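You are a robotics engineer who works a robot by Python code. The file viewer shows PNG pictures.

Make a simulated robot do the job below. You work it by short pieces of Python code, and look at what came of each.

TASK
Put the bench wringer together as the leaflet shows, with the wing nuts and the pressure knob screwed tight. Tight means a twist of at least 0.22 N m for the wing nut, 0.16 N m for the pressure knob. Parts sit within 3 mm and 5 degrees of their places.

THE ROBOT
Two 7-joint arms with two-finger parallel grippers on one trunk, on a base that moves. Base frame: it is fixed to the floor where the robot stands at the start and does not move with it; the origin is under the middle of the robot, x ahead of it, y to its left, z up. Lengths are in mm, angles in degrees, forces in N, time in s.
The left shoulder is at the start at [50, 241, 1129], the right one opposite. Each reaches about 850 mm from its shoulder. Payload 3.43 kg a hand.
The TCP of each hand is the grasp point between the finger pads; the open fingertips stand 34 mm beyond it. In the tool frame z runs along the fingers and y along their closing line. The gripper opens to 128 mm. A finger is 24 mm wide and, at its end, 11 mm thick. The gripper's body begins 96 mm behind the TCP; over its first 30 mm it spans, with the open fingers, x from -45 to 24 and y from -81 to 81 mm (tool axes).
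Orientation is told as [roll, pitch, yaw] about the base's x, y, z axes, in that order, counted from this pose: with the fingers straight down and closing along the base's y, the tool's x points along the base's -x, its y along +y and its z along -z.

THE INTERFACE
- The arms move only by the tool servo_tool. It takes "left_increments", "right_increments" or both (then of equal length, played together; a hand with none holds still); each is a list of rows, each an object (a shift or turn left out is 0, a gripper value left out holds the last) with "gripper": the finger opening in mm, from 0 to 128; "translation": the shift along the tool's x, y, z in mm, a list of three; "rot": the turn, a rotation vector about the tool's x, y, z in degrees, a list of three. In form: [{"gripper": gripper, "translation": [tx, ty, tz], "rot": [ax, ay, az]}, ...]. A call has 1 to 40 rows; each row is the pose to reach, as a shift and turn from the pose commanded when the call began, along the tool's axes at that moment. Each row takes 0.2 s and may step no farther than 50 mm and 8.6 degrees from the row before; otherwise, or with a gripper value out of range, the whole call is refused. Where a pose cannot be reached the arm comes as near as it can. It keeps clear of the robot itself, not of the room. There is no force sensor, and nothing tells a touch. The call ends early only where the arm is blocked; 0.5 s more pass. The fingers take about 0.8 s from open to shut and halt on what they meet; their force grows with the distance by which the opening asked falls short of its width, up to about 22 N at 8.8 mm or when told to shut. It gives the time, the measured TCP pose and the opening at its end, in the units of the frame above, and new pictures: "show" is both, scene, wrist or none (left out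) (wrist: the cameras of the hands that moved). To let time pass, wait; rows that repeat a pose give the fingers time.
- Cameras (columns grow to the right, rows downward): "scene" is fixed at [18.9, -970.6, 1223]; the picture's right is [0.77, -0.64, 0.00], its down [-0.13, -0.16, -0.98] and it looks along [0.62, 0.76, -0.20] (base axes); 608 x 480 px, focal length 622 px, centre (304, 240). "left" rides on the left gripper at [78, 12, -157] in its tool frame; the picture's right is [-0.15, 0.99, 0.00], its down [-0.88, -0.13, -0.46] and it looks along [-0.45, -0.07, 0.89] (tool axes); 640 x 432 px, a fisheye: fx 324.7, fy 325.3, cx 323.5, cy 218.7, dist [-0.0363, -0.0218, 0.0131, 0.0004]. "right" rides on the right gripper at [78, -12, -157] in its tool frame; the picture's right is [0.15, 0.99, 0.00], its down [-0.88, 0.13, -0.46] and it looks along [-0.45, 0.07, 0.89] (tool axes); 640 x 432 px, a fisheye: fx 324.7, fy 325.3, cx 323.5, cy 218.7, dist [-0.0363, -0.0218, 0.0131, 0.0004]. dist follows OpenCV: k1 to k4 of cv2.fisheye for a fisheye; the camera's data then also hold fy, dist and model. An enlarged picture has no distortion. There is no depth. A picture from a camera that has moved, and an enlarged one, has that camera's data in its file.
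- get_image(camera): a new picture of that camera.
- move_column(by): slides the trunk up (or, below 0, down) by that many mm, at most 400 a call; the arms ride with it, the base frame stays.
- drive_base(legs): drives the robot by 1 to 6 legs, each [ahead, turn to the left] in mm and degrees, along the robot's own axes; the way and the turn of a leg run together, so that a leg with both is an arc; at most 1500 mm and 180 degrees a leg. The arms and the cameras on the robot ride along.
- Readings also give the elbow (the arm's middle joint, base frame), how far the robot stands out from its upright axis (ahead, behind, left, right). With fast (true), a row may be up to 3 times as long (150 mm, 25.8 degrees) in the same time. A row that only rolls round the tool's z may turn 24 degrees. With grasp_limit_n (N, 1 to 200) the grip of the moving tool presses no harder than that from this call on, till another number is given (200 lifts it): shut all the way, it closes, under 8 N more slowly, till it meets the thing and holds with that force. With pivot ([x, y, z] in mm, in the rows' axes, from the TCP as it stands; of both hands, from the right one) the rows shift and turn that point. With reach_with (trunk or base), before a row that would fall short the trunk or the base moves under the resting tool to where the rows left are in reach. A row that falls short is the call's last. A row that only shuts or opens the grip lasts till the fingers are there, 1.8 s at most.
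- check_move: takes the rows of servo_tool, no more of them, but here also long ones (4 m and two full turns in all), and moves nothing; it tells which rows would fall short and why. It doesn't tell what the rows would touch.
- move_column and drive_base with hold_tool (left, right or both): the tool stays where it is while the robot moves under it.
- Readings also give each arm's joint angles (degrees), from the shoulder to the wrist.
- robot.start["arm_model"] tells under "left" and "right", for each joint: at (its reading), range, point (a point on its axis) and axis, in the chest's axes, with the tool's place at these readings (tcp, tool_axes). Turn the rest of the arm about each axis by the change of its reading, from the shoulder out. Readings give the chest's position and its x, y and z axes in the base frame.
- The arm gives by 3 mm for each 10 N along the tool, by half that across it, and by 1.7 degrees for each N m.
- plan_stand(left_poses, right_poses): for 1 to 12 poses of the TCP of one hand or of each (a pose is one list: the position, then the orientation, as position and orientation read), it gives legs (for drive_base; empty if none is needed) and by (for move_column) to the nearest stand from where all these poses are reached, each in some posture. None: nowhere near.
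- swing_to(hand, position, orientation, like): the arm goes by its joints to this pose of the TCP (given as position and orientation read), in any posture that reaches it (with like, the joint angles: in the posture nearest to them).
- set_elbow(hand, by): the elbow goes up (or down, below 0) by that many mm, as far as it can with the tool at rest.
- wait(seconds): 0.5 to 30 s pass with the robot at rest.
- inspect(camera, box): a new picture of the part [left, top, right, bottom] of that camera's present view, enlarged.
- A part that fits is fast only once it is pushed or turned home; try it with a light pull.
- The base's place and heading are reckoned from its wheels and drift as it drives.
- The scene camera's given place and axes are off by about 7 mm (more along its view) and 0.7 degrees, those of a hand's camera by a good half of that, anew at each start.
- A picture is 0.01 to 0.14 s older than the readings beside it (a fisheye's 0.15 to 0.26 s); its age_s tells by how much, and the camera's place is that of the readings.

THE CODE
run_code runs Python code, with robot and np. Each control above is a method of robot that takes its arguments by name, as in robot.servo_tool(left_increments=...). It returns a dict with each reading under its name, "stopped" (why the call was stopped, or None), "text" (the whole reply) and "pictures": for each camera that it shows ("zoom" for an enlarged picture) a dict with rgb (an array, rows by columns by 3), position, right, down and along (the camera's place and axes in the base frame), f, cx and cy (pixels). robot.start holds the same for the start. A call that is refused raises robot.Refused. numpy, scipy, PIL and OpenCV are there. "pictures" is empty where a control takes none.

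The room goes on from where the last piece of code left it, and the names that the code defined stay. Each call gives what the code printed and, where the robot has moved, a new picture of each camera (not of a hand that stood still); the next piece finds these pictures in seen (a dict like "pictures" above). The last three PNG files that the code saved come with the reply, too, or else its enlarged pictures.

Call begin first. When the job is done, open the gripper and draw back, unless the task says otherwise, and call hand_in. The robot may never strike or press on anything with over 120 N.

Request:
begin()

```text
The code runs in /workdir/runs/start0.
clock: 0.0
left_position: [464.3, 147.8, 1131.4]
left_orientation: [0.0, 0.0, 0.0]
left_gripper_width: 127.6
left_joint angles: [112.1, 28.5, -78.1, 82.1, -72.3, 114.1, -120.4]
left_elbow: [309.3, 371.7, 1239.5]
right_position: [369.0, -239.9, 1165.5]
right_orientation: [0.0, 0.0, 0.0]
right_gripper_width: 128.2
right_joint angles: [-20.1, 138.6, 49.6, 100.8, 138.0, -96.5, 43.7]
right_elbow: [143.9, -434.8, 1350.8]
trunk travel left (down, up): [-300.0, 101.0]
robot x, y, heading: [0.3, 0.4, 0.0]
stands out: [510.0, 280.0, 440.0, 509.0]
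chest position: [-0.3, 1.3, 1127.5]
chest axes: [[1.0, 0.0, 0.0], [0.0, 1.0, 0.0], [0.0, 0.0, 1.0]]
at 0 s; pictures: scene, right, left
```

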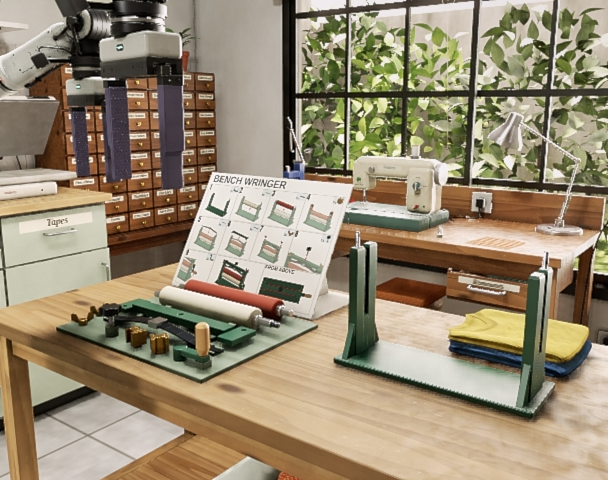

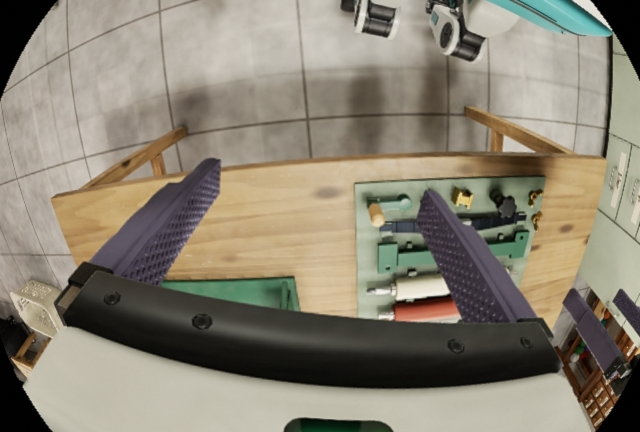

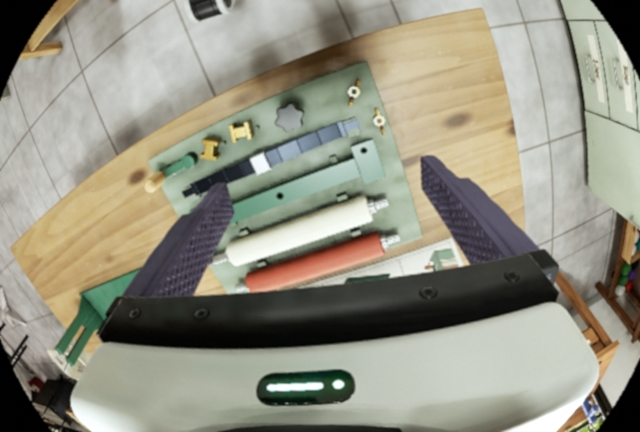

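```python
import json
from PIL import Image
print({k:v for k,v in robot.start.items() if k not in('pictures','text')})
def save(p,name,scale=1):
    im=Image.fromarray(p['rgb'] if isinstance(p,dict) else p)
    if scale!=1: im=im.resize((int(im.width*scale),int(im.height*scale)),Image.LANCZOS)
    im.save(name+'.png')
r=robot.inspect(camera='scene',box=[165,160,365,325]); save(r['pictures']['zoom'],'a')
print(r['pictures']['zoom']['rgb'].shape)
r=robot.inspect(camera='scene',box=[50,260,320,400]); save(r['pictures']['zoom'],'b')
r=robot.inspect(camera='scene',box=[320,215,580,430]); save(r['pictures']['zoom'],'c')
print({k:v for k,v in r['pictures']['zoom'].items() if k!='rgb'})
```

```text
{'stopped': None, 'clock': 0.0, 'left_position': [464.3, 147.8, 1131.4], 'left_orientation': [0.0, 0.0, 0.0], 'left_gripper_width': 127.6, 'left_joint angles': [112.1, 28.5, -78.1, 82.1, -72.3, 114.1, -120.4], 'left_elbow': [309.3, 371.7, 1239.5], 'right_position': [369.0, -239.9, 1165.5], 'right_orientation': [0.0, 0.0, 0.0], 'right_gripper_width': 128.2, 'right_joint angles': [-20.1, 138.6, 49.6, 100.8, 138.0, -96.5, 43.7], 'right_elbow': [143.9, -434.8, 1350.8], 'trunk travel left (down, up)': [-300.0, 101.0], 'robot x, y, heading': [0.3, 0.4, 0.0], 'stands out': [510.0, 280.0, 440.0, 509.0], 'chest position': [-0.3, 1.3, 1127.5], 'chest axes': [[1.0, 0.0, 0.0], [0.0, 1.0, 0.0], [0.0, 0.0, 1.0]], 'arm_model': {'left': {'at': [112.13, 28.46, -78.08, 82.13, -72.31, 114.11, -120.44], 'range': [[-66.0, 170.0], [-23.0, 147.0], [-147.0, 147.0], [2.0, 144.0], [-164.0, 164.0], [-115.0, 115.0], [-172.0, 172.0]], 'point': [[50.0, 176.7, 0.0], [50.0, 241.1, 0.0], [125.7, 285.5, 30.8], [309.5, 371.7, 110.0], [369.1, 307.9, 154.8], [463.4, 147.4, 238.2], [463.4, 147.4, 183.2]], 'axis': [[0.0,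 -1.0, 0.0], [-0.3768, 0.0, 0.9263], [-0.8144, -0.4766, -0.3313], [0.4598, -0.1815, -0.8693], [-0.4623, 0.7868, -0.4089], [0.8621, 0.5068, 0.0006], [-0.0007, 0.0, 1.0]], 'slides': [False, False, False, False, False, False, False], 'tcp': [463.5, 147.4, 2.2], 'tool_axes': [[-1.0, -0.0003, -0.0007], [-0.0003, 1.0, 0.0], [0.0007, 0.0, -1.0]]}, 'right': {'at': [-20.14, 138.59, 49.64, 100.8, 138.0, -96.49, 43.7], 'range': [[-66.0, 170.0], [-23.0, 147.0], [-147.0, 147.0], [2.0, 144.0], [-164.0, 164.0], [-115.0, 115.0], [-172.0, 172.0]], 'point': [[50.0, -176.8, 0.0], [50.0, -241.2, 0.0], [74.0, -302.7, 65.5], [145.7, -434.8, 223.3], [222.7, -379.8, 249.0], [369.5, -240.0, 272.2], [369.5, -240.0, 217.2]], 'axis': [[0.0, -1.0, 0.0], [-0.9389, 0.0, 0.3443], [0.2582, -0.6614, 0.7042], [-0.5679, 0.4858, 0.6645], [0.7193, 0.6853, 0.1137], [0.6898, -0.724, 0.0004], [0.0007, 0.0001, -1.0]], 'slides': [False, False, False, False, False, False, False], 'tcp': [369.7, -240.0, 36.2], 'tool_axes': [[-1.0, 0.0015, -0.0007], [0.0015, 1.0, 0.0001], [0.0007, 0.0001, -1.0]]}}}
(480, 608, 3)
{'position': array([  18.9, -970.6, 1223. ]), 'right': array([ 0.7711, -0.6367,  0.    ]), 'down': array([-0.1283, -0.1554, -0.9795]), 'along': array([ 0.6236,  0.7553, -0.2016]), 'f': 1389.3, 'cx': -22.0, 'cy': 55.8, 'age_s': 0.047}
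at 0 s; pictures: a.png, b.png, c.png
```

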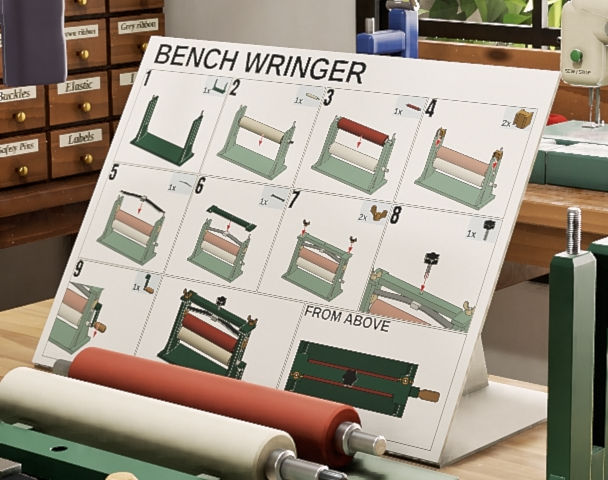

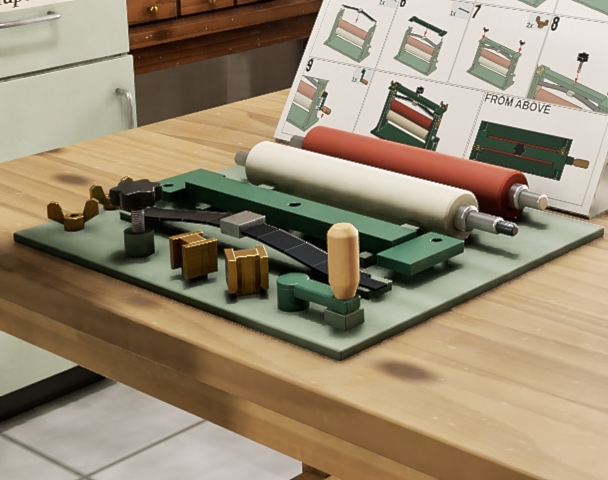

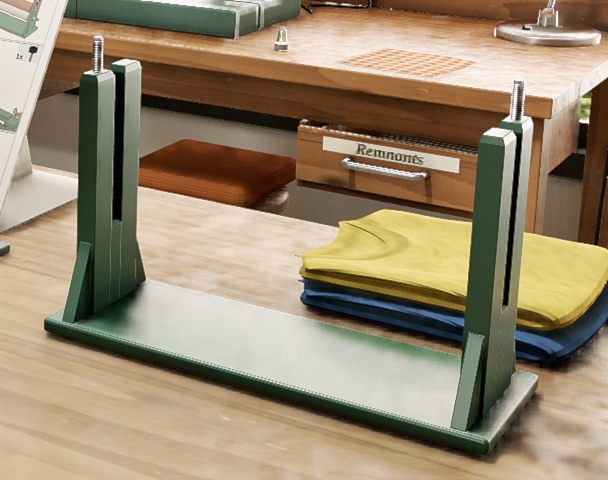

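```python
r=robot.inspect(camera='scene',box=[195,178,285,238]); save(r['pictures']['zoom'],'a',1.6)
r=robot.inspect(camera='scene',box=[260,180,350,250]); save(r['pictures']['zoom'],'b',1.6)
r=robot.inspect(camera='scene',box=[180,215,270,285]); save(r['pictures']['zoom'],'c',1.6)
```

```text
at 0 s; pictures: a.png, b.png, c.png
```

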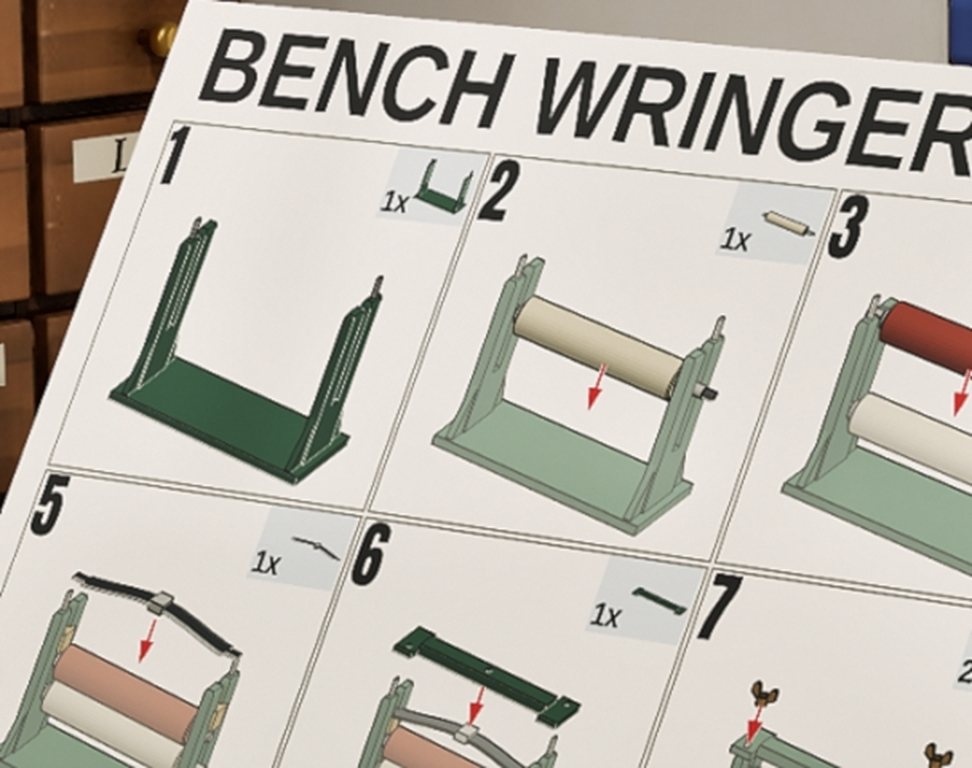

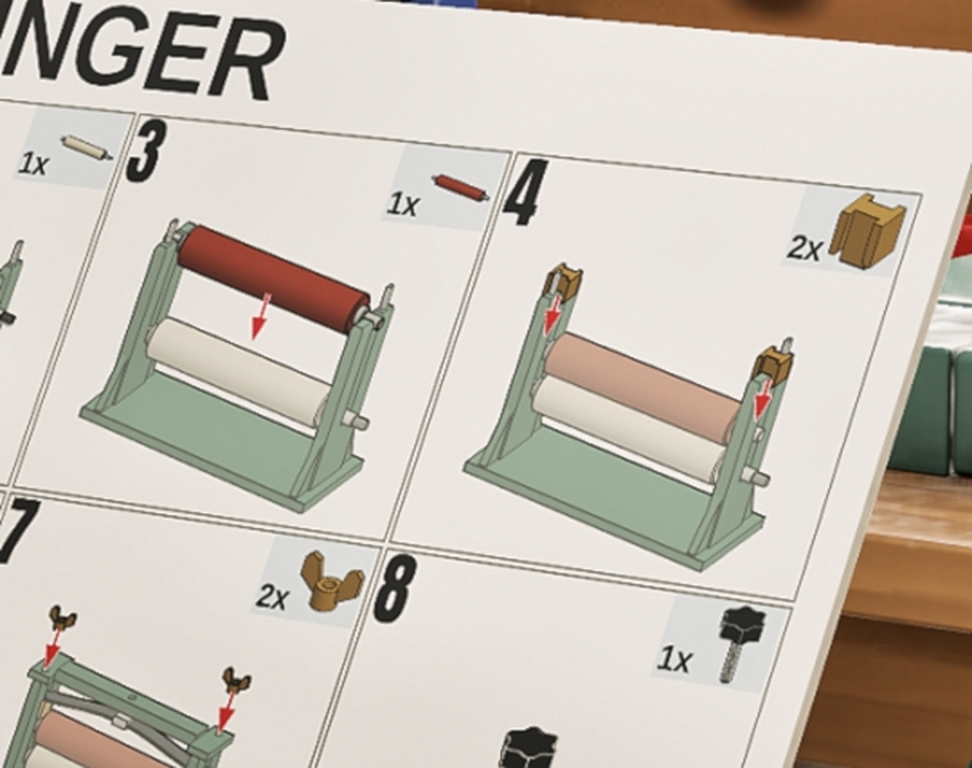

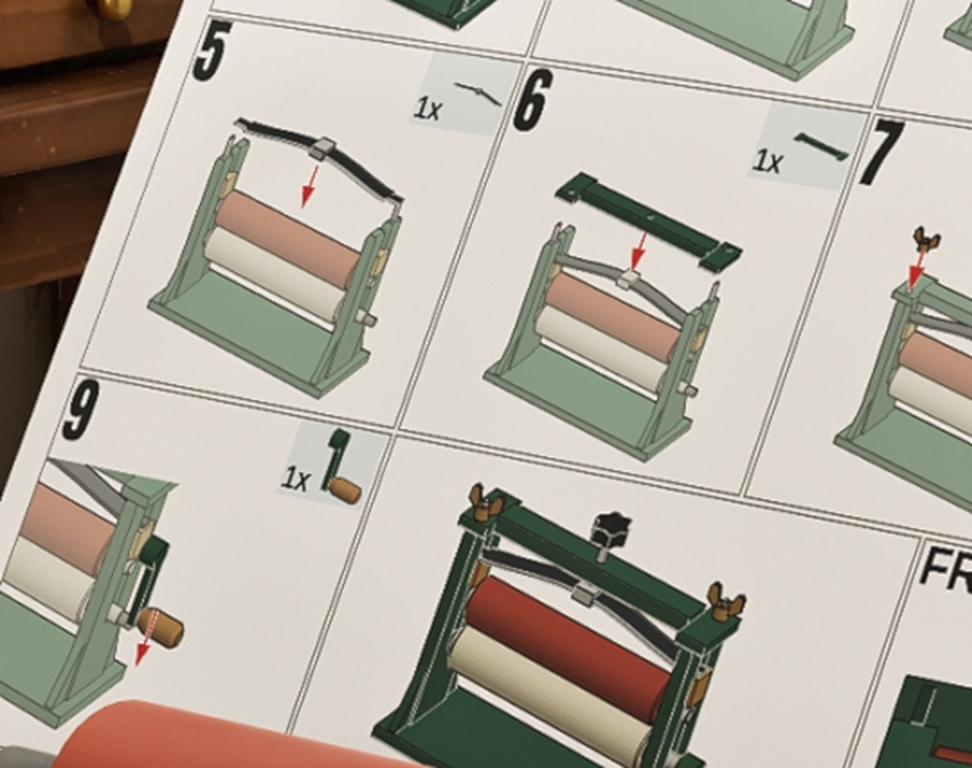

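```python
r=robot.inspect(camera='scene',box=[250,218,340,288]); save(r['pictures']['zoom'],'a',1.6)
r=robot.inspect(camera='scene',box=[170,245,260,305]); save(r['pictures']['zoom'],'b',1.6)
r=robot.inspect(camera='scene',box=[240,255,330,315]); save(r['pictures']['zoom'],'c',1.6)
```

```text
at 0 s; pictures: a.png, b.png, c.png
```

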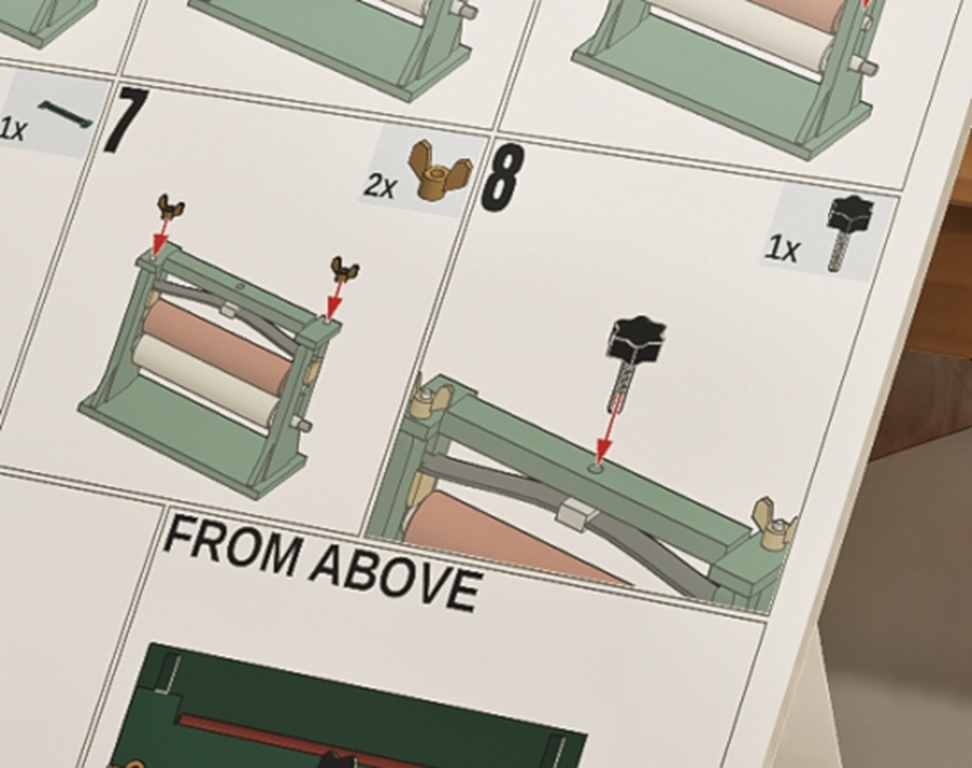

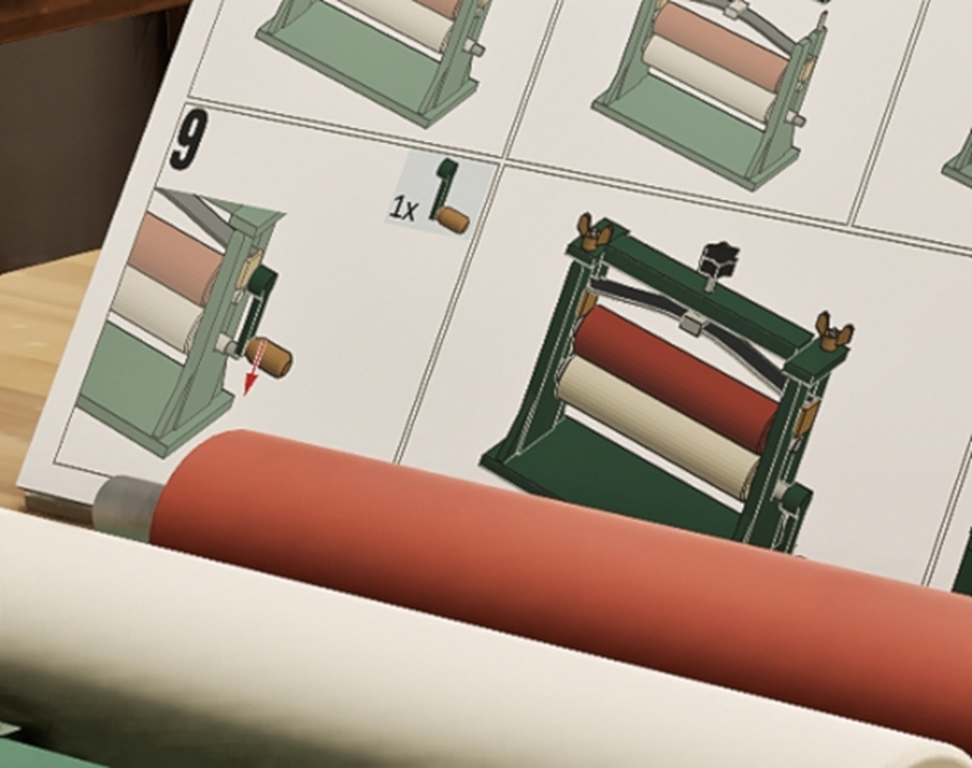

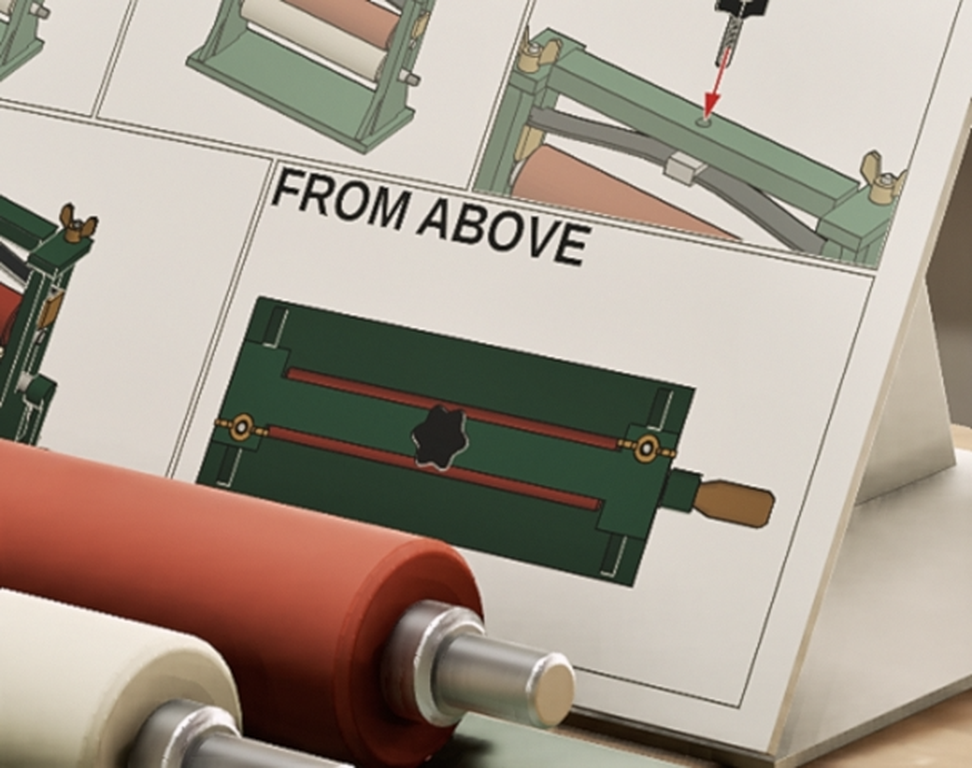

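```python
import cv2
from scipy.spatial.transform import Rotation as Rot
np.set_printoptions(precision=2,suppress=True,linewidth=150)
for k,p in robot.start['pictures'].items(): print(k,{a:b for a,b in p.items() if a!='rgb'})
r=robot.inspect(camera='left',box=[130,50,430,290]); save(r['pictures']['zoom'],'a',1.6)
print({a:b for a,b in r['pictures']['zoom'].items() if a!='rgb'}, r['pictures']['zoom']['rgb'].shape)
r=robot.inspect(camera='right',box=[345,165,565,325]); save(r['pictures']['zoom'],'b',1.6)
print(r.keys()); print(r['text'])
```

```text
scene {'position': array([  18.9, -970.6, 1223. ]), 'right': array([ 0.77, -0.64,  0.  ]), 'down': array([-0.13, -0.16, -0.98]), 'along': array([ 0.62,  0.76, -0.2 ]), 'f': 622.3, 'cx': 304.0, 'cy': 240.0, 'age_s': 0.047}
right {'position': array([ 291.4, -250.6, 1321.6]), 'right': array([-0.14,  0.99,  0.  ]), 'down': array([0.88, 0.13, 0.46]), 'along': array([ 0.45,  0.07, -0.89]), 'f': 324.7, 'cx': 323.5, 'cy': 218.7, 'fy': 325.3, 'dist': array([-0.04, -0.02,  0.01,  0.  ]), 'model': 'fisheye', 'age_s': 0.202}
left {'position': array([ 385.6,  158.4, 1287.4]), 'right': array([ 0.15,  0.99, -0.  ]), 'down': array([ 0.88, -0.13,  0.46]), 'along': array([ 0.45, -0.07, -0.89]), 'f': 324.7, 'cx': 323.5, 'cy': 218.7, 'fy': 325.3, 'dist': array([-0.04, -0.02,  0.01,  0.  ]), 'model': 'fisheye', 'age_s': 0.19}
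{'position': array([ 385.6,  158.4, 1287.4]), 'right': array([ 0.15,  0.99, -0.  ]), 'down': array([ 0.88, -0.13,  0.46]), 'along': array([ 0.45, -0.07, -0.89]), 'f': 540.8, 'cx': 431.8, 'cy': 437.4, 'age_s': 0.19} (640, 640, 3)
dict_keys(['stopped', 'text', '2.07 times; it has an f, cx and cy of its own', 'pictures'])
2.07 times; it has an f, cx and cy of its own
at 0 s; pictures: a.png, b.png
```

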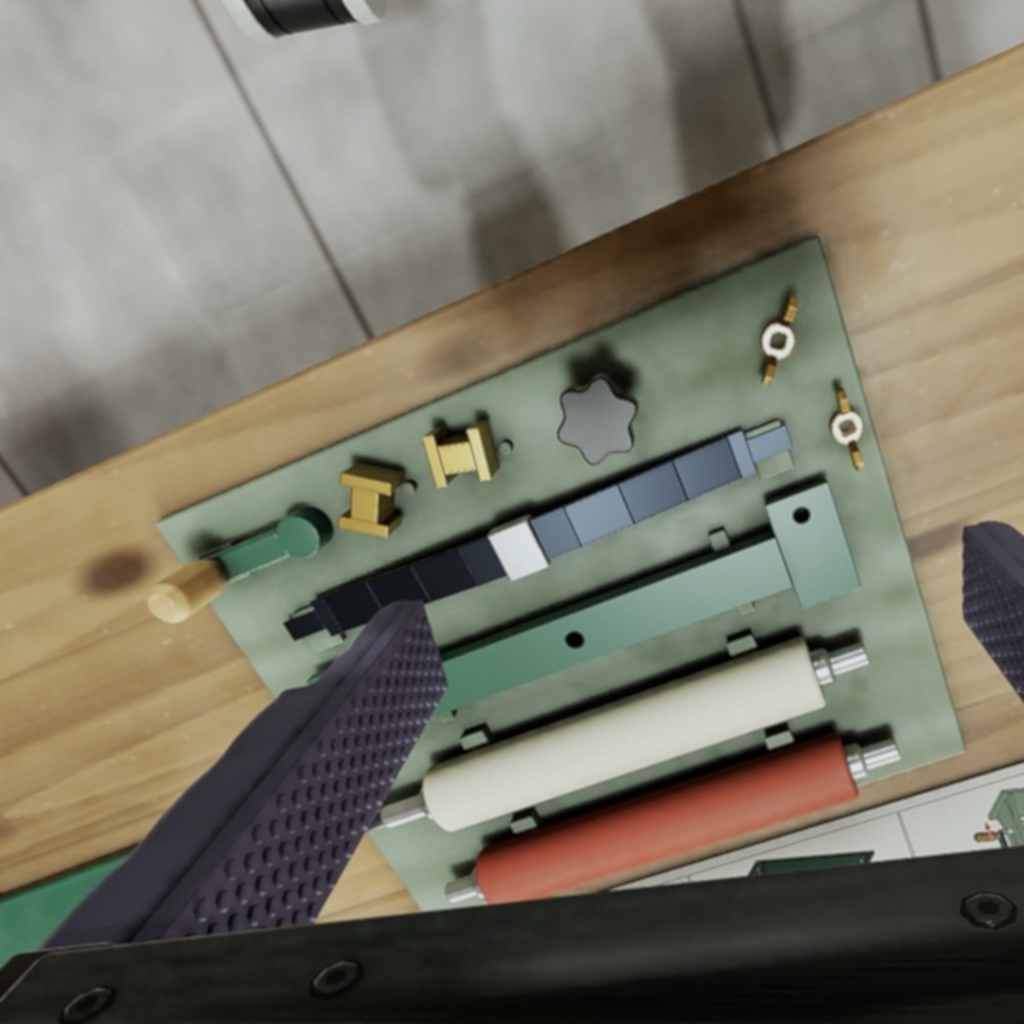

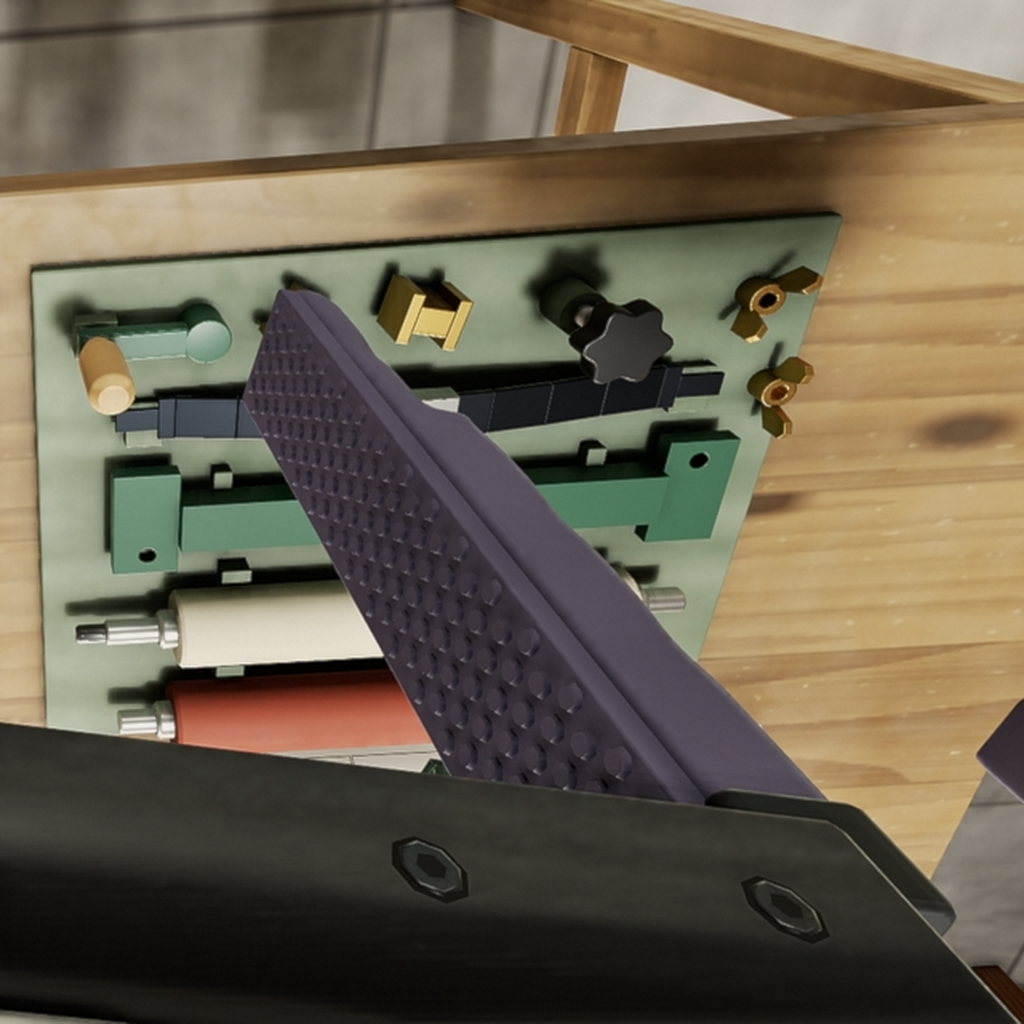

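```python
src = r'''
import numpy as np, cv2
from PIL import Image, ImageDraw
from scipy.spatial.transform import Rotation as Rot
from scipy.optimize import least_squares
R0=np.diag([-1.,1,-1])
def ori2R(o): return Rot.from_euler('xyz',o,degrees=True).as_matrix()@R0
def R2ori(R): return Rot.from_matrix(R@R0.T).as_euler('xyz',degrees=True)
def rv(v): return Rot.from_rotvec(np.radians(np.array(v,float))).as_matrix()
def Rz(a): return rv([0,0,a])
def Ry(a): return rv([0,a,0])
def Rx(a): return rv([a,0,0])
def camR(p):
    M=np.array([p['right'],p['down'],p['along']],float).T
    u,s,vt=np.linalg.svd(M); return u@vt
def ray(p,uv):
    u,v=uv
    x=(u-p['cx'])/p['f']; y=(v-p['cy'])/p.get('fy',p['f'])
    if p.get('model')=='fisheye':
        k=p['dist']; td=np.hypot(x,y); t=td
        for i in range(20):
            t=td/(1+k[0]*t**2+k[1]*t**4+k[2]*t**6+k[3]*t**8)
        d=np.array([np.sin(t)*x/max(td,1e-9),np.sin(t)*y/max(td,1e-9),np.cos(t)])
    else:
        d=np.array([x,y,1.]); d/=np.linalg.norm(d)
    return np.array(p['position'],float),camR(p)@d
def proj(p,X):
    X=np.array(X,float); c=(X-p['position'])@camR(p)
    if p.get('model')=='fisheye':
        k=p['dist']; r=np.hypot(c[...,0],c[...,1]); t=np.arctan2(r,c[...,2])
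        td=t*(1+k[0]*t**2+k[1]*t**4+k[2]*t**6+k[3]*t**8); s=td/np.maximum(r,1e-9)
        return np.stack([p['cx']+p['f']*c[...,0]*s,p['cy']+p['fy']*c[...,1]*s],-1)
    return np.stack([p['cx']+p['f']*c[...,0]/c[...,2],p['cy']+p['f']*c[...,1]/c[...,2]],-1)
def onz(p,uv,z):
    o,d=ray(p,uv); return o+d*(z-o[2])/d[2]
def onplane(p,uv,P,n):
    o,d=ray(p,uv); return o+d*np.dot(np.array(P)-o,n)/np.dot(d,n)
def tri(obs):
    A=np.zeros((3,3)); b=np.zeros(3); rs=[ray(p,uv) for p,uv in obs]
    for o,d in rs:
        M=np.eye(3)-np.outer(d,d); A+=M; b+=M@o
    X=np.linalg.solve(A,b)
    return X,np.array([np.linalg.norm(np.cross(X-o,d)) for o,d in rs])
'''
open('h1.py','w').write(src); exec(src)
S=robot.start['pictures']; 
for n,(a,b,c) in dict(mat_nr=((202,382),(355,182),(149,160)),mat_nl=((56,328),(546,176),(367,61))).items():
    print(n,tri([(S['scene'],a),(S['right'],b),(S['left'],c)]))
z=750
for uv in [(333,361),(533,418),(555,385),(202,382),(318,327),(56,328)]:
    print(uv,onz(S['scene'],uv,z))
```

```text
mat_nr (array([ 476.51, -164.77,  804.25]), array([2.86, 4.2 , 4.01]))
mat_nl (array([385.38, 221.38, 811.09]), array([6.16, 4.91, 1.26]))
(333, 361) [ 784.62 -131.52  750.  ]
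(533, 418) [ 873.81 -502.69  750.  ]
(555, 385) [1014.63 -461.84  750.  ]
(202, 382) [539.62 -53.46 750.  ]
(318, 327) [889.5   34.45 750.  ]
(56, 328) [433.62 402.29 750.  ]
at 0 s; pictures: none, as the robot has not moved
```

```python
z=806
for n,uv in dict(f_nl=(333,361),f_nr=(533,418),f_fr=(555,387),mat_nr=(202,382),mat_fr=(318,327),mat_nl=(56,328),tab_nl=(0,310),tab_edge=(385,478),tab_edge2=(190,402),leaf_r=(312,320),leaf_back=(350,298),cloth=(448,345),cloth2=(562,376)).items():
    print(n,onz(S['scene'],uv,z))
for n,uv in dict(a=(52,196),b=(606,156),c=(297,276),d=(162,280)).items():
    print(n,onz(S['right'],uv,z))
```

```text
f_nl [ 693.96 -230.86  806.  ]
f_nr [ 772.6  -558.09  806.  ]
f_fr [ 889.96 -525.82  806.  ]
mat_nr [ 477.97 -162.04  806.  ]
mat_fr [786.43 -84.54 806.  ]
mat_nl [384.52 239.75 806.  ]
tab_nl [329.89 432.4  806.  ]
tab_edge [ 507.37 -526.95  806.  ]
tab_edge2 [ 428.97 -211.14  806.  ]
leaf_r [804.62 -44.69 806.  ]
leaf_back [971.04  17.26 806.  ]
cloth [ 906.05 -309.29  806.  ]
cloth2 [ 937.22 -511.72  806.  ]
a [ 587.17 -863.85  806.  ]
b [296.68 414.61 806.  ]
c [ 688.14 -245.82  806.  ]
d [ 759.19 -549.08  806.  ]
at 0 s; pictures: none, as the robot has not moved
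```

```python
r=robot.get_image(camera='right'); save(r['pictures']['right'],'a',2)
r=robot.get_image(camera='left'); save(r['pictures']['left'],'b',2)
print(r['text'])
for uv in [(375,35),(462,60),(440,25)]: print(onz(S['right'],uv,50))
print(onz(S['left'],(208,18),50))
```

```text
taken
[132.67 -75.09  50.  ]
[141.48 296.14  50.  ]
[ 20.65 176.01  50.  ]
[  93.55 -248.12   50.  ]
at 0 s; pictures: a.png, b.png
```

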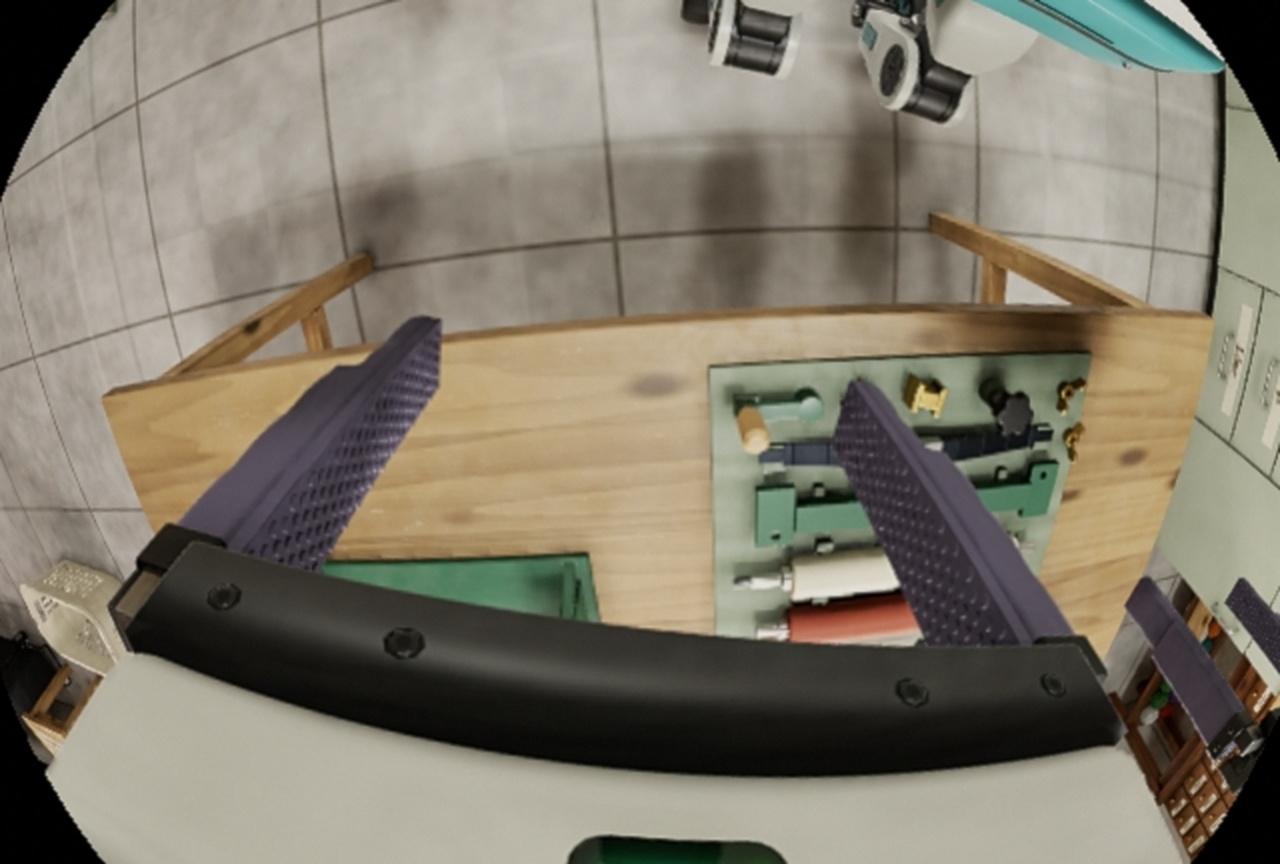

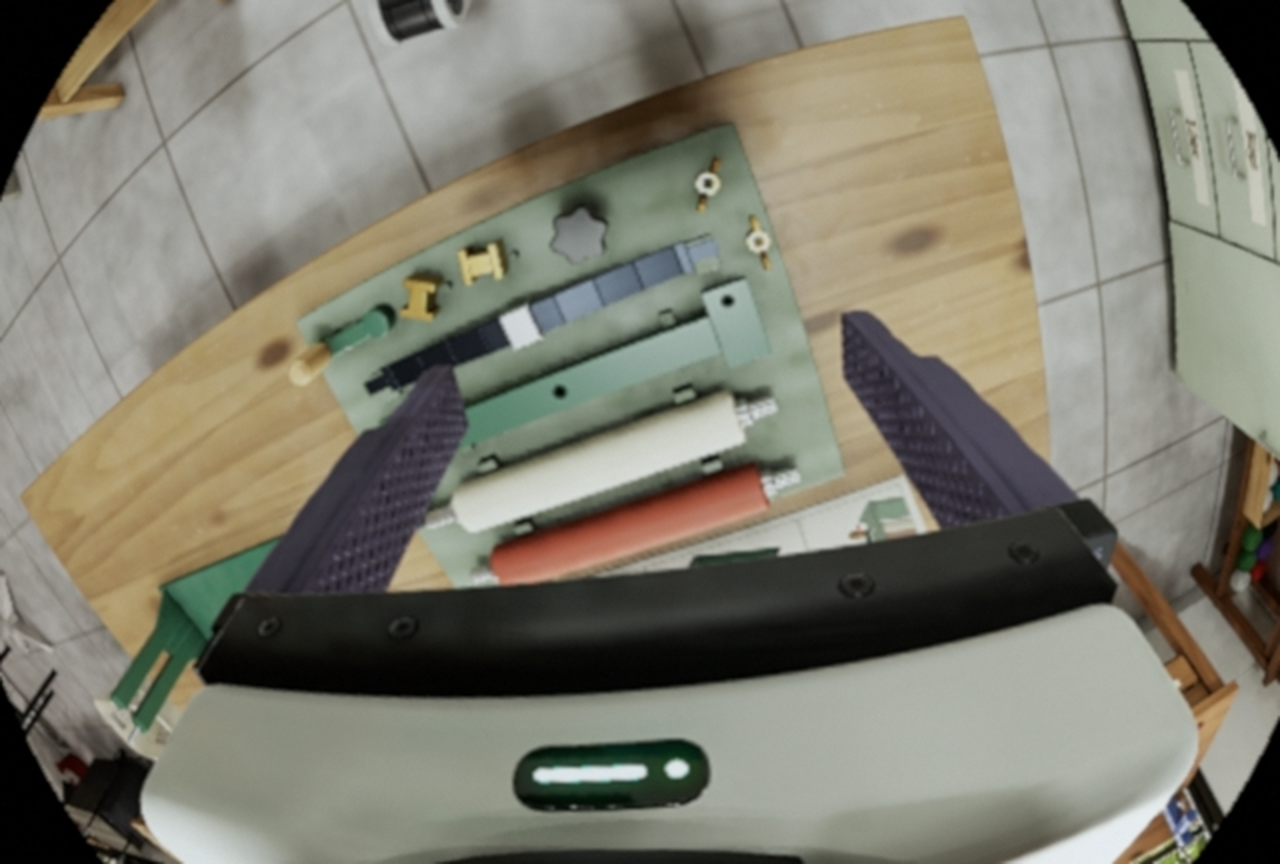

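```python
src = r'''
class St: pass
G=St(); G.r=dict(robot.start); G.log=[]
def upd(r):
    if 'right_position' in r or 'left_position' in r:
        G.r.update({k:v for k,v in r.items() if k!='pictures'})
    if r.get('stopped'): print('STOPPED:',r['stopped'])
    return r
def pose(h='right'): return np.array(G.r[h+'_position'],float),ori2R(G.r[h+'_orientation'])
def width(h='right'): return G.r[h+'_gripper_width']
def joints(h='right'): return np.array(G.r[h+'_joint angles'])
def status(h='right'):
    print(h,G.r[h+'_position'],G.r[h+'_orientation'],'w',width(h),'q',G.r[h+'_joint angles'],'elb',G.r[h+'_elbow'],'chest',G.r['chest position'],'t',G.r['clock'])
def mkrows(h,wps,step=35,astep=7.5,start=None,grip=None,ease=True):
    p0,R0_=start if start is not None else pose(h)
    rows=[]; pa,Ra=p0,R0_
    for wi,(pb,Rb) in enumerate(wps):
        pb=pa if pb is None else np.array(pb,float); Rb=Ra if Rb is None else Rb
        w=Rot.from_matrix(Ra.T@Rb).as_rotvec()
        n=max(1,int(np.ceil(max(np.linalg.norm(pb-pa)/step,np.degrees(np.linalg.norm(w))/astep)-1e-6)))
        ss=[i/n for i in range(1,n+1)]
        if ease and n>2:
            if wi==0: ss=[0.35/n]+ss
            if wi==len(wps)-1: ss=ss[:-1]+[1-0.35/n,1]
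        for s in ss:
            p=pa+(pb-pa)*s; R=Ra@Rot.from_rotvec(w*s).as_matrix()
            row=dict(translation=[float(x) for x in R0_.T@(p-p0)],rot=[float(x) for x in np.degrees(Rot.from_matrix(R0_.T@R).as_rotvec())])
            if grip is not None: row['gripper']=float(grip)
            rows.append(row)
        pa,Ra=pb,Rb
    return rows
def servo(h,rows,**kw):
    r=upd(robot.servo_tool(**{h+'_increments':rows},**kw)); G.last=r
    return r
def check(h,wps,**kw):
    rows=mkrows(h,wps,step=150,astep=30,ease=False)
    r=robot.check_move(**{h+'_increments':rows}); return r['text']
def err(h,p,R):
    pm,Rm=pose(h); return np.array(p)-pm,np.degrees(Rot.from_matrix(R@Rm.T).as_rotvec())
def goto(h,p=None,R=None,step=35,astep=7.5,grip=None,fix=1,tol=0.35,atol=0.15,**kw):
    pm,Rm=pose(h); p=pm if p is None else np.array(p,float); R=Rm if R is None else R
    while True:
        rows=mkrows(h,[(p,R)],step,astep,grip=grip)
        r=servo(h,rows[:40],**kw)
        if r.get('stopped'): raise RuntimeError(r['text'])
        if len(rows)<=40: break
    for i in range(fix):
        e,a=err(h,p,R)
        if np.linalg.norm(e)>8 or np.linalg.norm(a)>3: raise RuntimeError('far off %s %s\n%s'%(e,a,r['text']))
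        if np.linalg.norm(e)<tol and np.linalg.norm(a)<atol: break
        r=servo(h,mkrows(h,[(p,R)],step,astep))
    return r
def rel(h,d=(0,0,0),w=(0,0,0),step=20,astep=5,grip=None,**kw):
    # relative move, base axes, no correction
    pm,Rm=pose(h)
    return servo(h,mkrows(h,[(pm+np.array(d,float),rv(w)@Rm)],step,astep,grip=grip,ease=False),**kw)
def grip(h,g,**kw):
    r=servo(h,[dict(gripper=float(g))],**kw); return width(h)
PICS={}
def tag(p,h):
    p=dict(p); p['hand']=h
    if h!='scene': p['tp'],p['tR']=pose(h)
    p['raw']={k:np.array(p[k]) for k in('position','right','down','along')}
    return p
def snap(h,name=None):
    p=tag(robot.get_image(camera=h)['pictures'][h],h)
    if name: PICS[name]=p
    return p
def zoom(h,box,name=None):
    p=tag(robot.inspect(camera=h,box=[int(round(b)) for b in box])['pictures']['zoom'],h)
    if name: PICS[name]=p
    return p
'''
open('h2.py','w').write(src); exec(src)
p,R=pose('left')
print(check('left',[(p,Rz(-90)@R)]))
print(check('left',[(p,Rz(90)@R)]))
```

```text
left hand would fall short: row 2, 3 (row 2: joint 6, 7 at its end (1 is at the shoulder); short by 1.0 mm and 7.0 degrees; another posture of the arm reaches the last pose; with reach_with the robot looks for a place from which the rows are in reach)
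every row is in reach
at 0 s; pictures: scene
```

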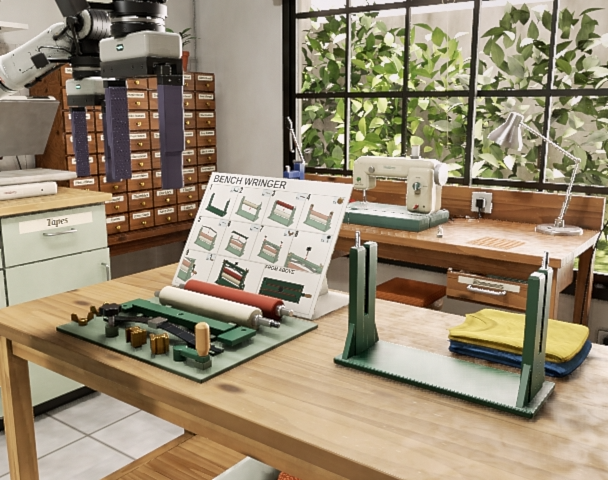

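```python
r=upd(robot.move_column(by=95)); print(r['text'])
p,R=pose('left')
wps=[([400,330,1170],Rz(100)@R),([330,420,1150],Rz(220)@R)]
print(check('left',wps))
```

```text
clock: 1.7
left_position: [463.3, 147.3, 1225.0]
left_orientation: [0.0, 0.0, 0.1]
left_gripper_width: 127.6
left_joint angles: [112.1, 28.4, -78.0, 82.1, -72.4, 114.2, -120.4]
left_elbow: [307.9, 371.5, 1332.6]
right_position: [368.9, -239.6, 1259.0]
right_orientation: [0.0, 0.0, 0.0]
right_gripper_width: 128.2
right_joint angles: [-20.2, 138.5, 49.6, 100.9, 137.9, -96.4, 43.8]
right_elbow: [146.8, -434.7, 1446.2]
trunk travel left (down, up): [-395.0, 6.0]
robot x, y, heading: [0.3, 0.4, 0.0]
stands out: [510.0, 280.0, 440.0, 509.0]
chest position: [-0.8, 1.0, 1223.5]
chest axes: [[1.0, 0.0, -0.0002], [0.0, 1.0, 0.0], [0.0002, 0.0, 1.0]]
left hand would fall short: row 7, 8 (row 7: joint 6, 7 at its end (1 is at the shoulder); short by 12.0 mm and 140.0 degrees; another posture of the arm reaches the last pose; with reach_with the robot looks for a place from which the rows are in reach)
at 2 s; pictures: scene, right, left
```

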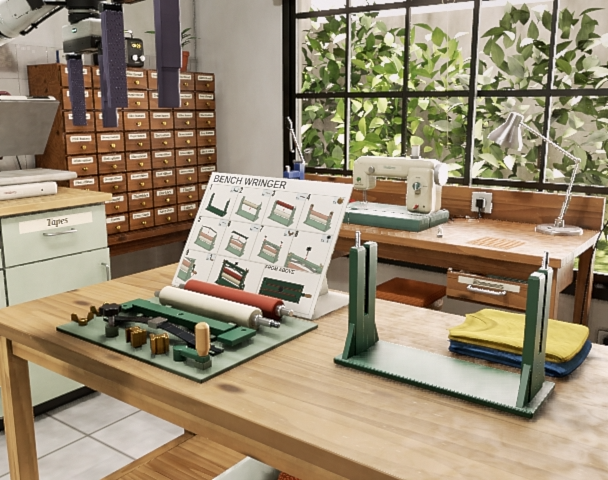

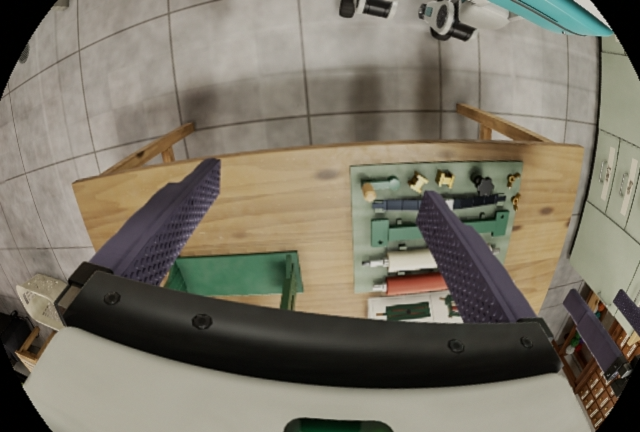

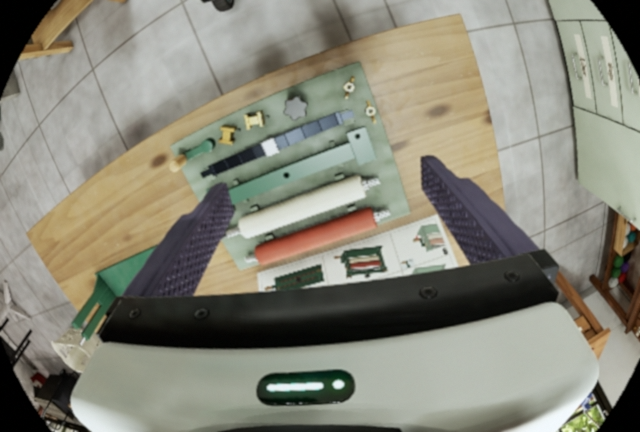

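```python
goto('left',[400,330,1150],ori2R([0,0,110]),fix=0); status('left')
print(check('left',[([330,420,1100],ori2R([0,0,225]))]))
goto('left',[330,420,1100],ori2R([0,0,225]),fix=0); status('left')
save(snap('left'),'a',2)
```

```text
left [399.7, 330.6, 1149.5] [-0.2, 0.3, 110.1] w 127.6 q [130.2, 64.3, -109.1, 106.8, -68.7, 101.5, -28.1] elb [170.1, 509.6, 1315.0] chest [0.1, 0.5, 1224.1] t 5.4
every row is in reach
left [331.0, 420.9, 1102.0] [-0.2, -0.2, -135.0] w 127.6 q [134.2, 87.5, -112.9, 117.0, -78.3, 108.3, 76.0] elb [74.0, 550.6, 1241.4] chest [1.1, -0.8, 1224.8] t 9.5
at 9 s; pictures: scene, left, a.png
```

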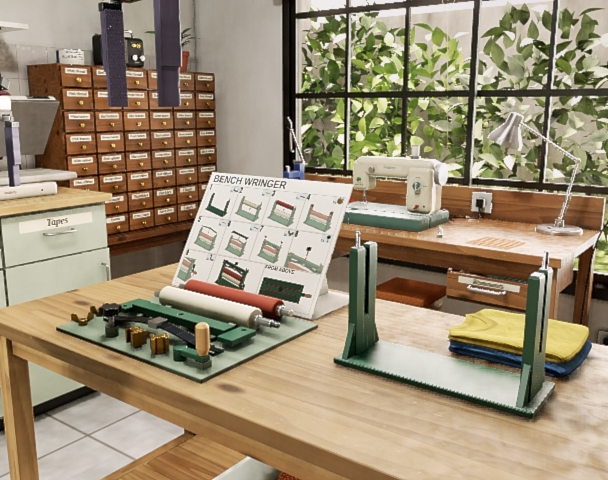

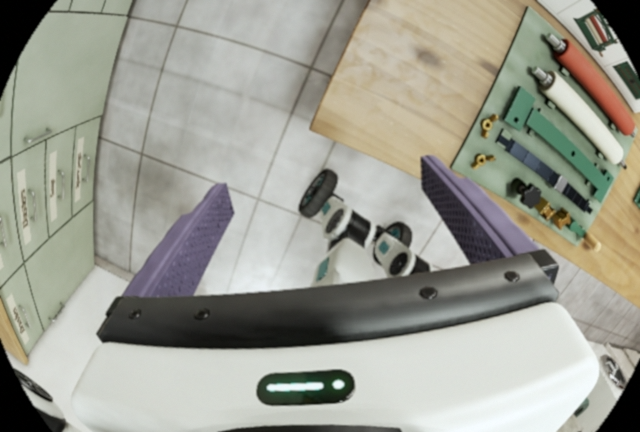

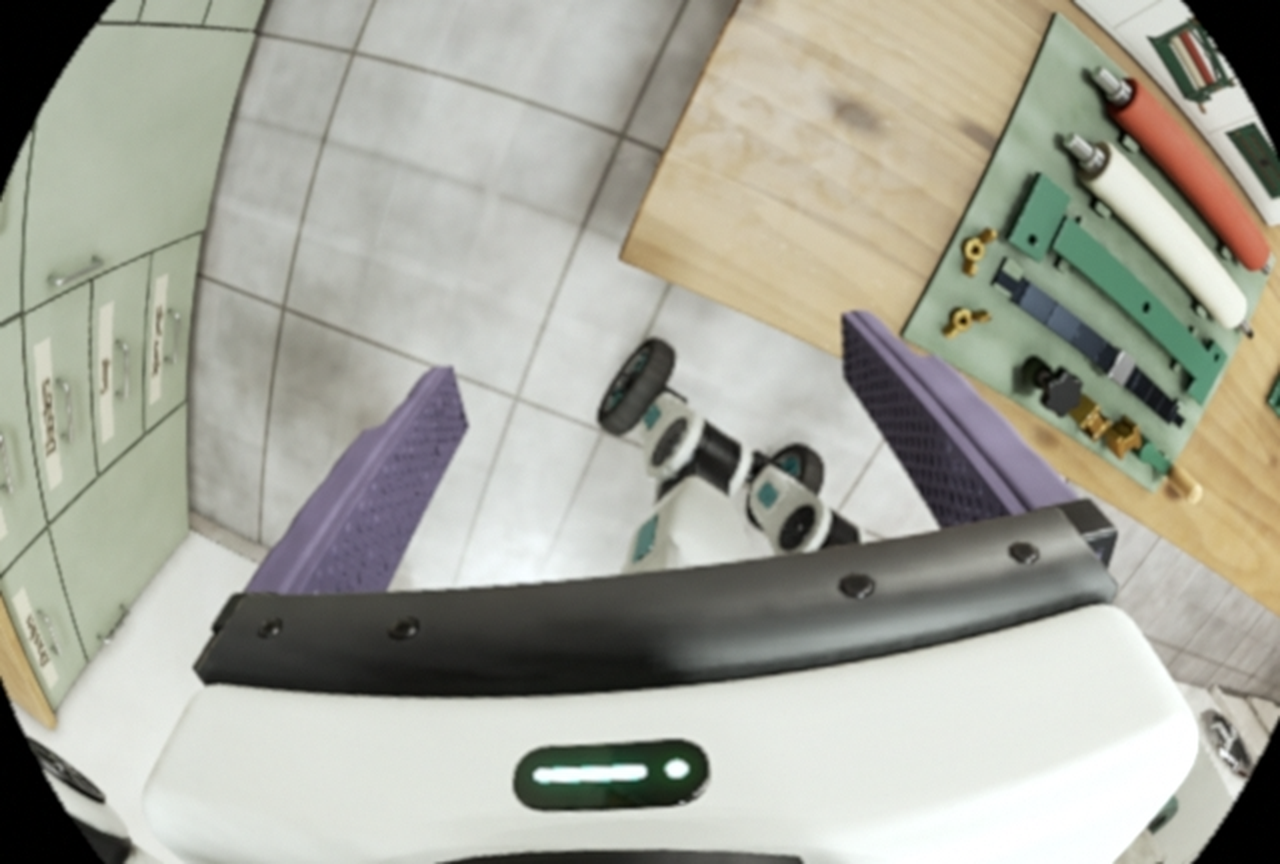

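```python
p,R=pose('left')
Rn=ori2R([0,0,235])@Ry(-40)
print(Rn[:,2])
pn=np.array([300,430,1080])
print(check('left',[(pn,Rn)]))
```

```text
[-0.37 -0.53 -0.77]
every row is in reach
at 9 s; pictures: scene
```

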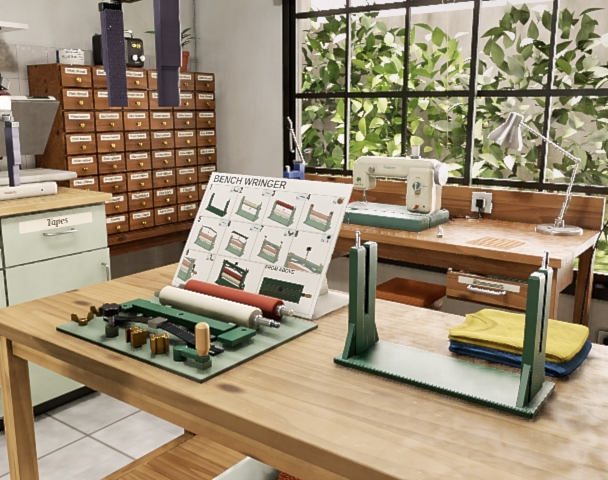

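```python
goto('left',pn,Rn,fix=0); status('left')
pl=snap('left'); 
def draw(p,polys=(),pts=(),scale=2,col=(255,0,0),name='a',labels=None):
    im=Image.fromarray(p['rgb']).resize((int(p['rgb'].shape[1]*scale),int(p['rgb'].shape[0]*scale)),Image.LANCZOS); d=ImageDraw.Draw(im)
    for pl_ in polys:
        pl_=np.array(pl_,float); P=np.concatenate([np.linspace(pl_[i],pl_[i+1],10) for i in range(len(pl_)-1)])
        uv=(proj(p,P)+0.5)*scale-0.5; d.line([tuple(x) for x in uv],fill=col,width=1)
    for i,X in enumerate(pts):
        u,v=(proj(p,X)+0.5)*scale-0.5; d.line([(u-5,v),(u+5,v)],fill=(0,255,255)); d.line([(u,v-5),(u,v+5)],fill=(0,255,255))
        if labels: d.text((u+4,v+4),str(labels[i]),fill=(0,255,255))
    im.save(name+'.png')
draw(pl,[[(x,0,0),(x,0,1200)] for x in (0,100,200)]+[[(0,0,z),(200,0,z)] for z in (400,600,800,1000)])
```

```text
left [299.5, 429.3, 1079.5] [0.0, -39.8, -125.0] w 127.6 q [122.8, 86.1, -118.4, 89.7, -51.6, 113.2, 67.2] elb [88.0, 550.3, 1238.5] chest [1.0, -0.7, 1224.8] t 11.5
at 11 s; pictures: scene, left, a.png
```

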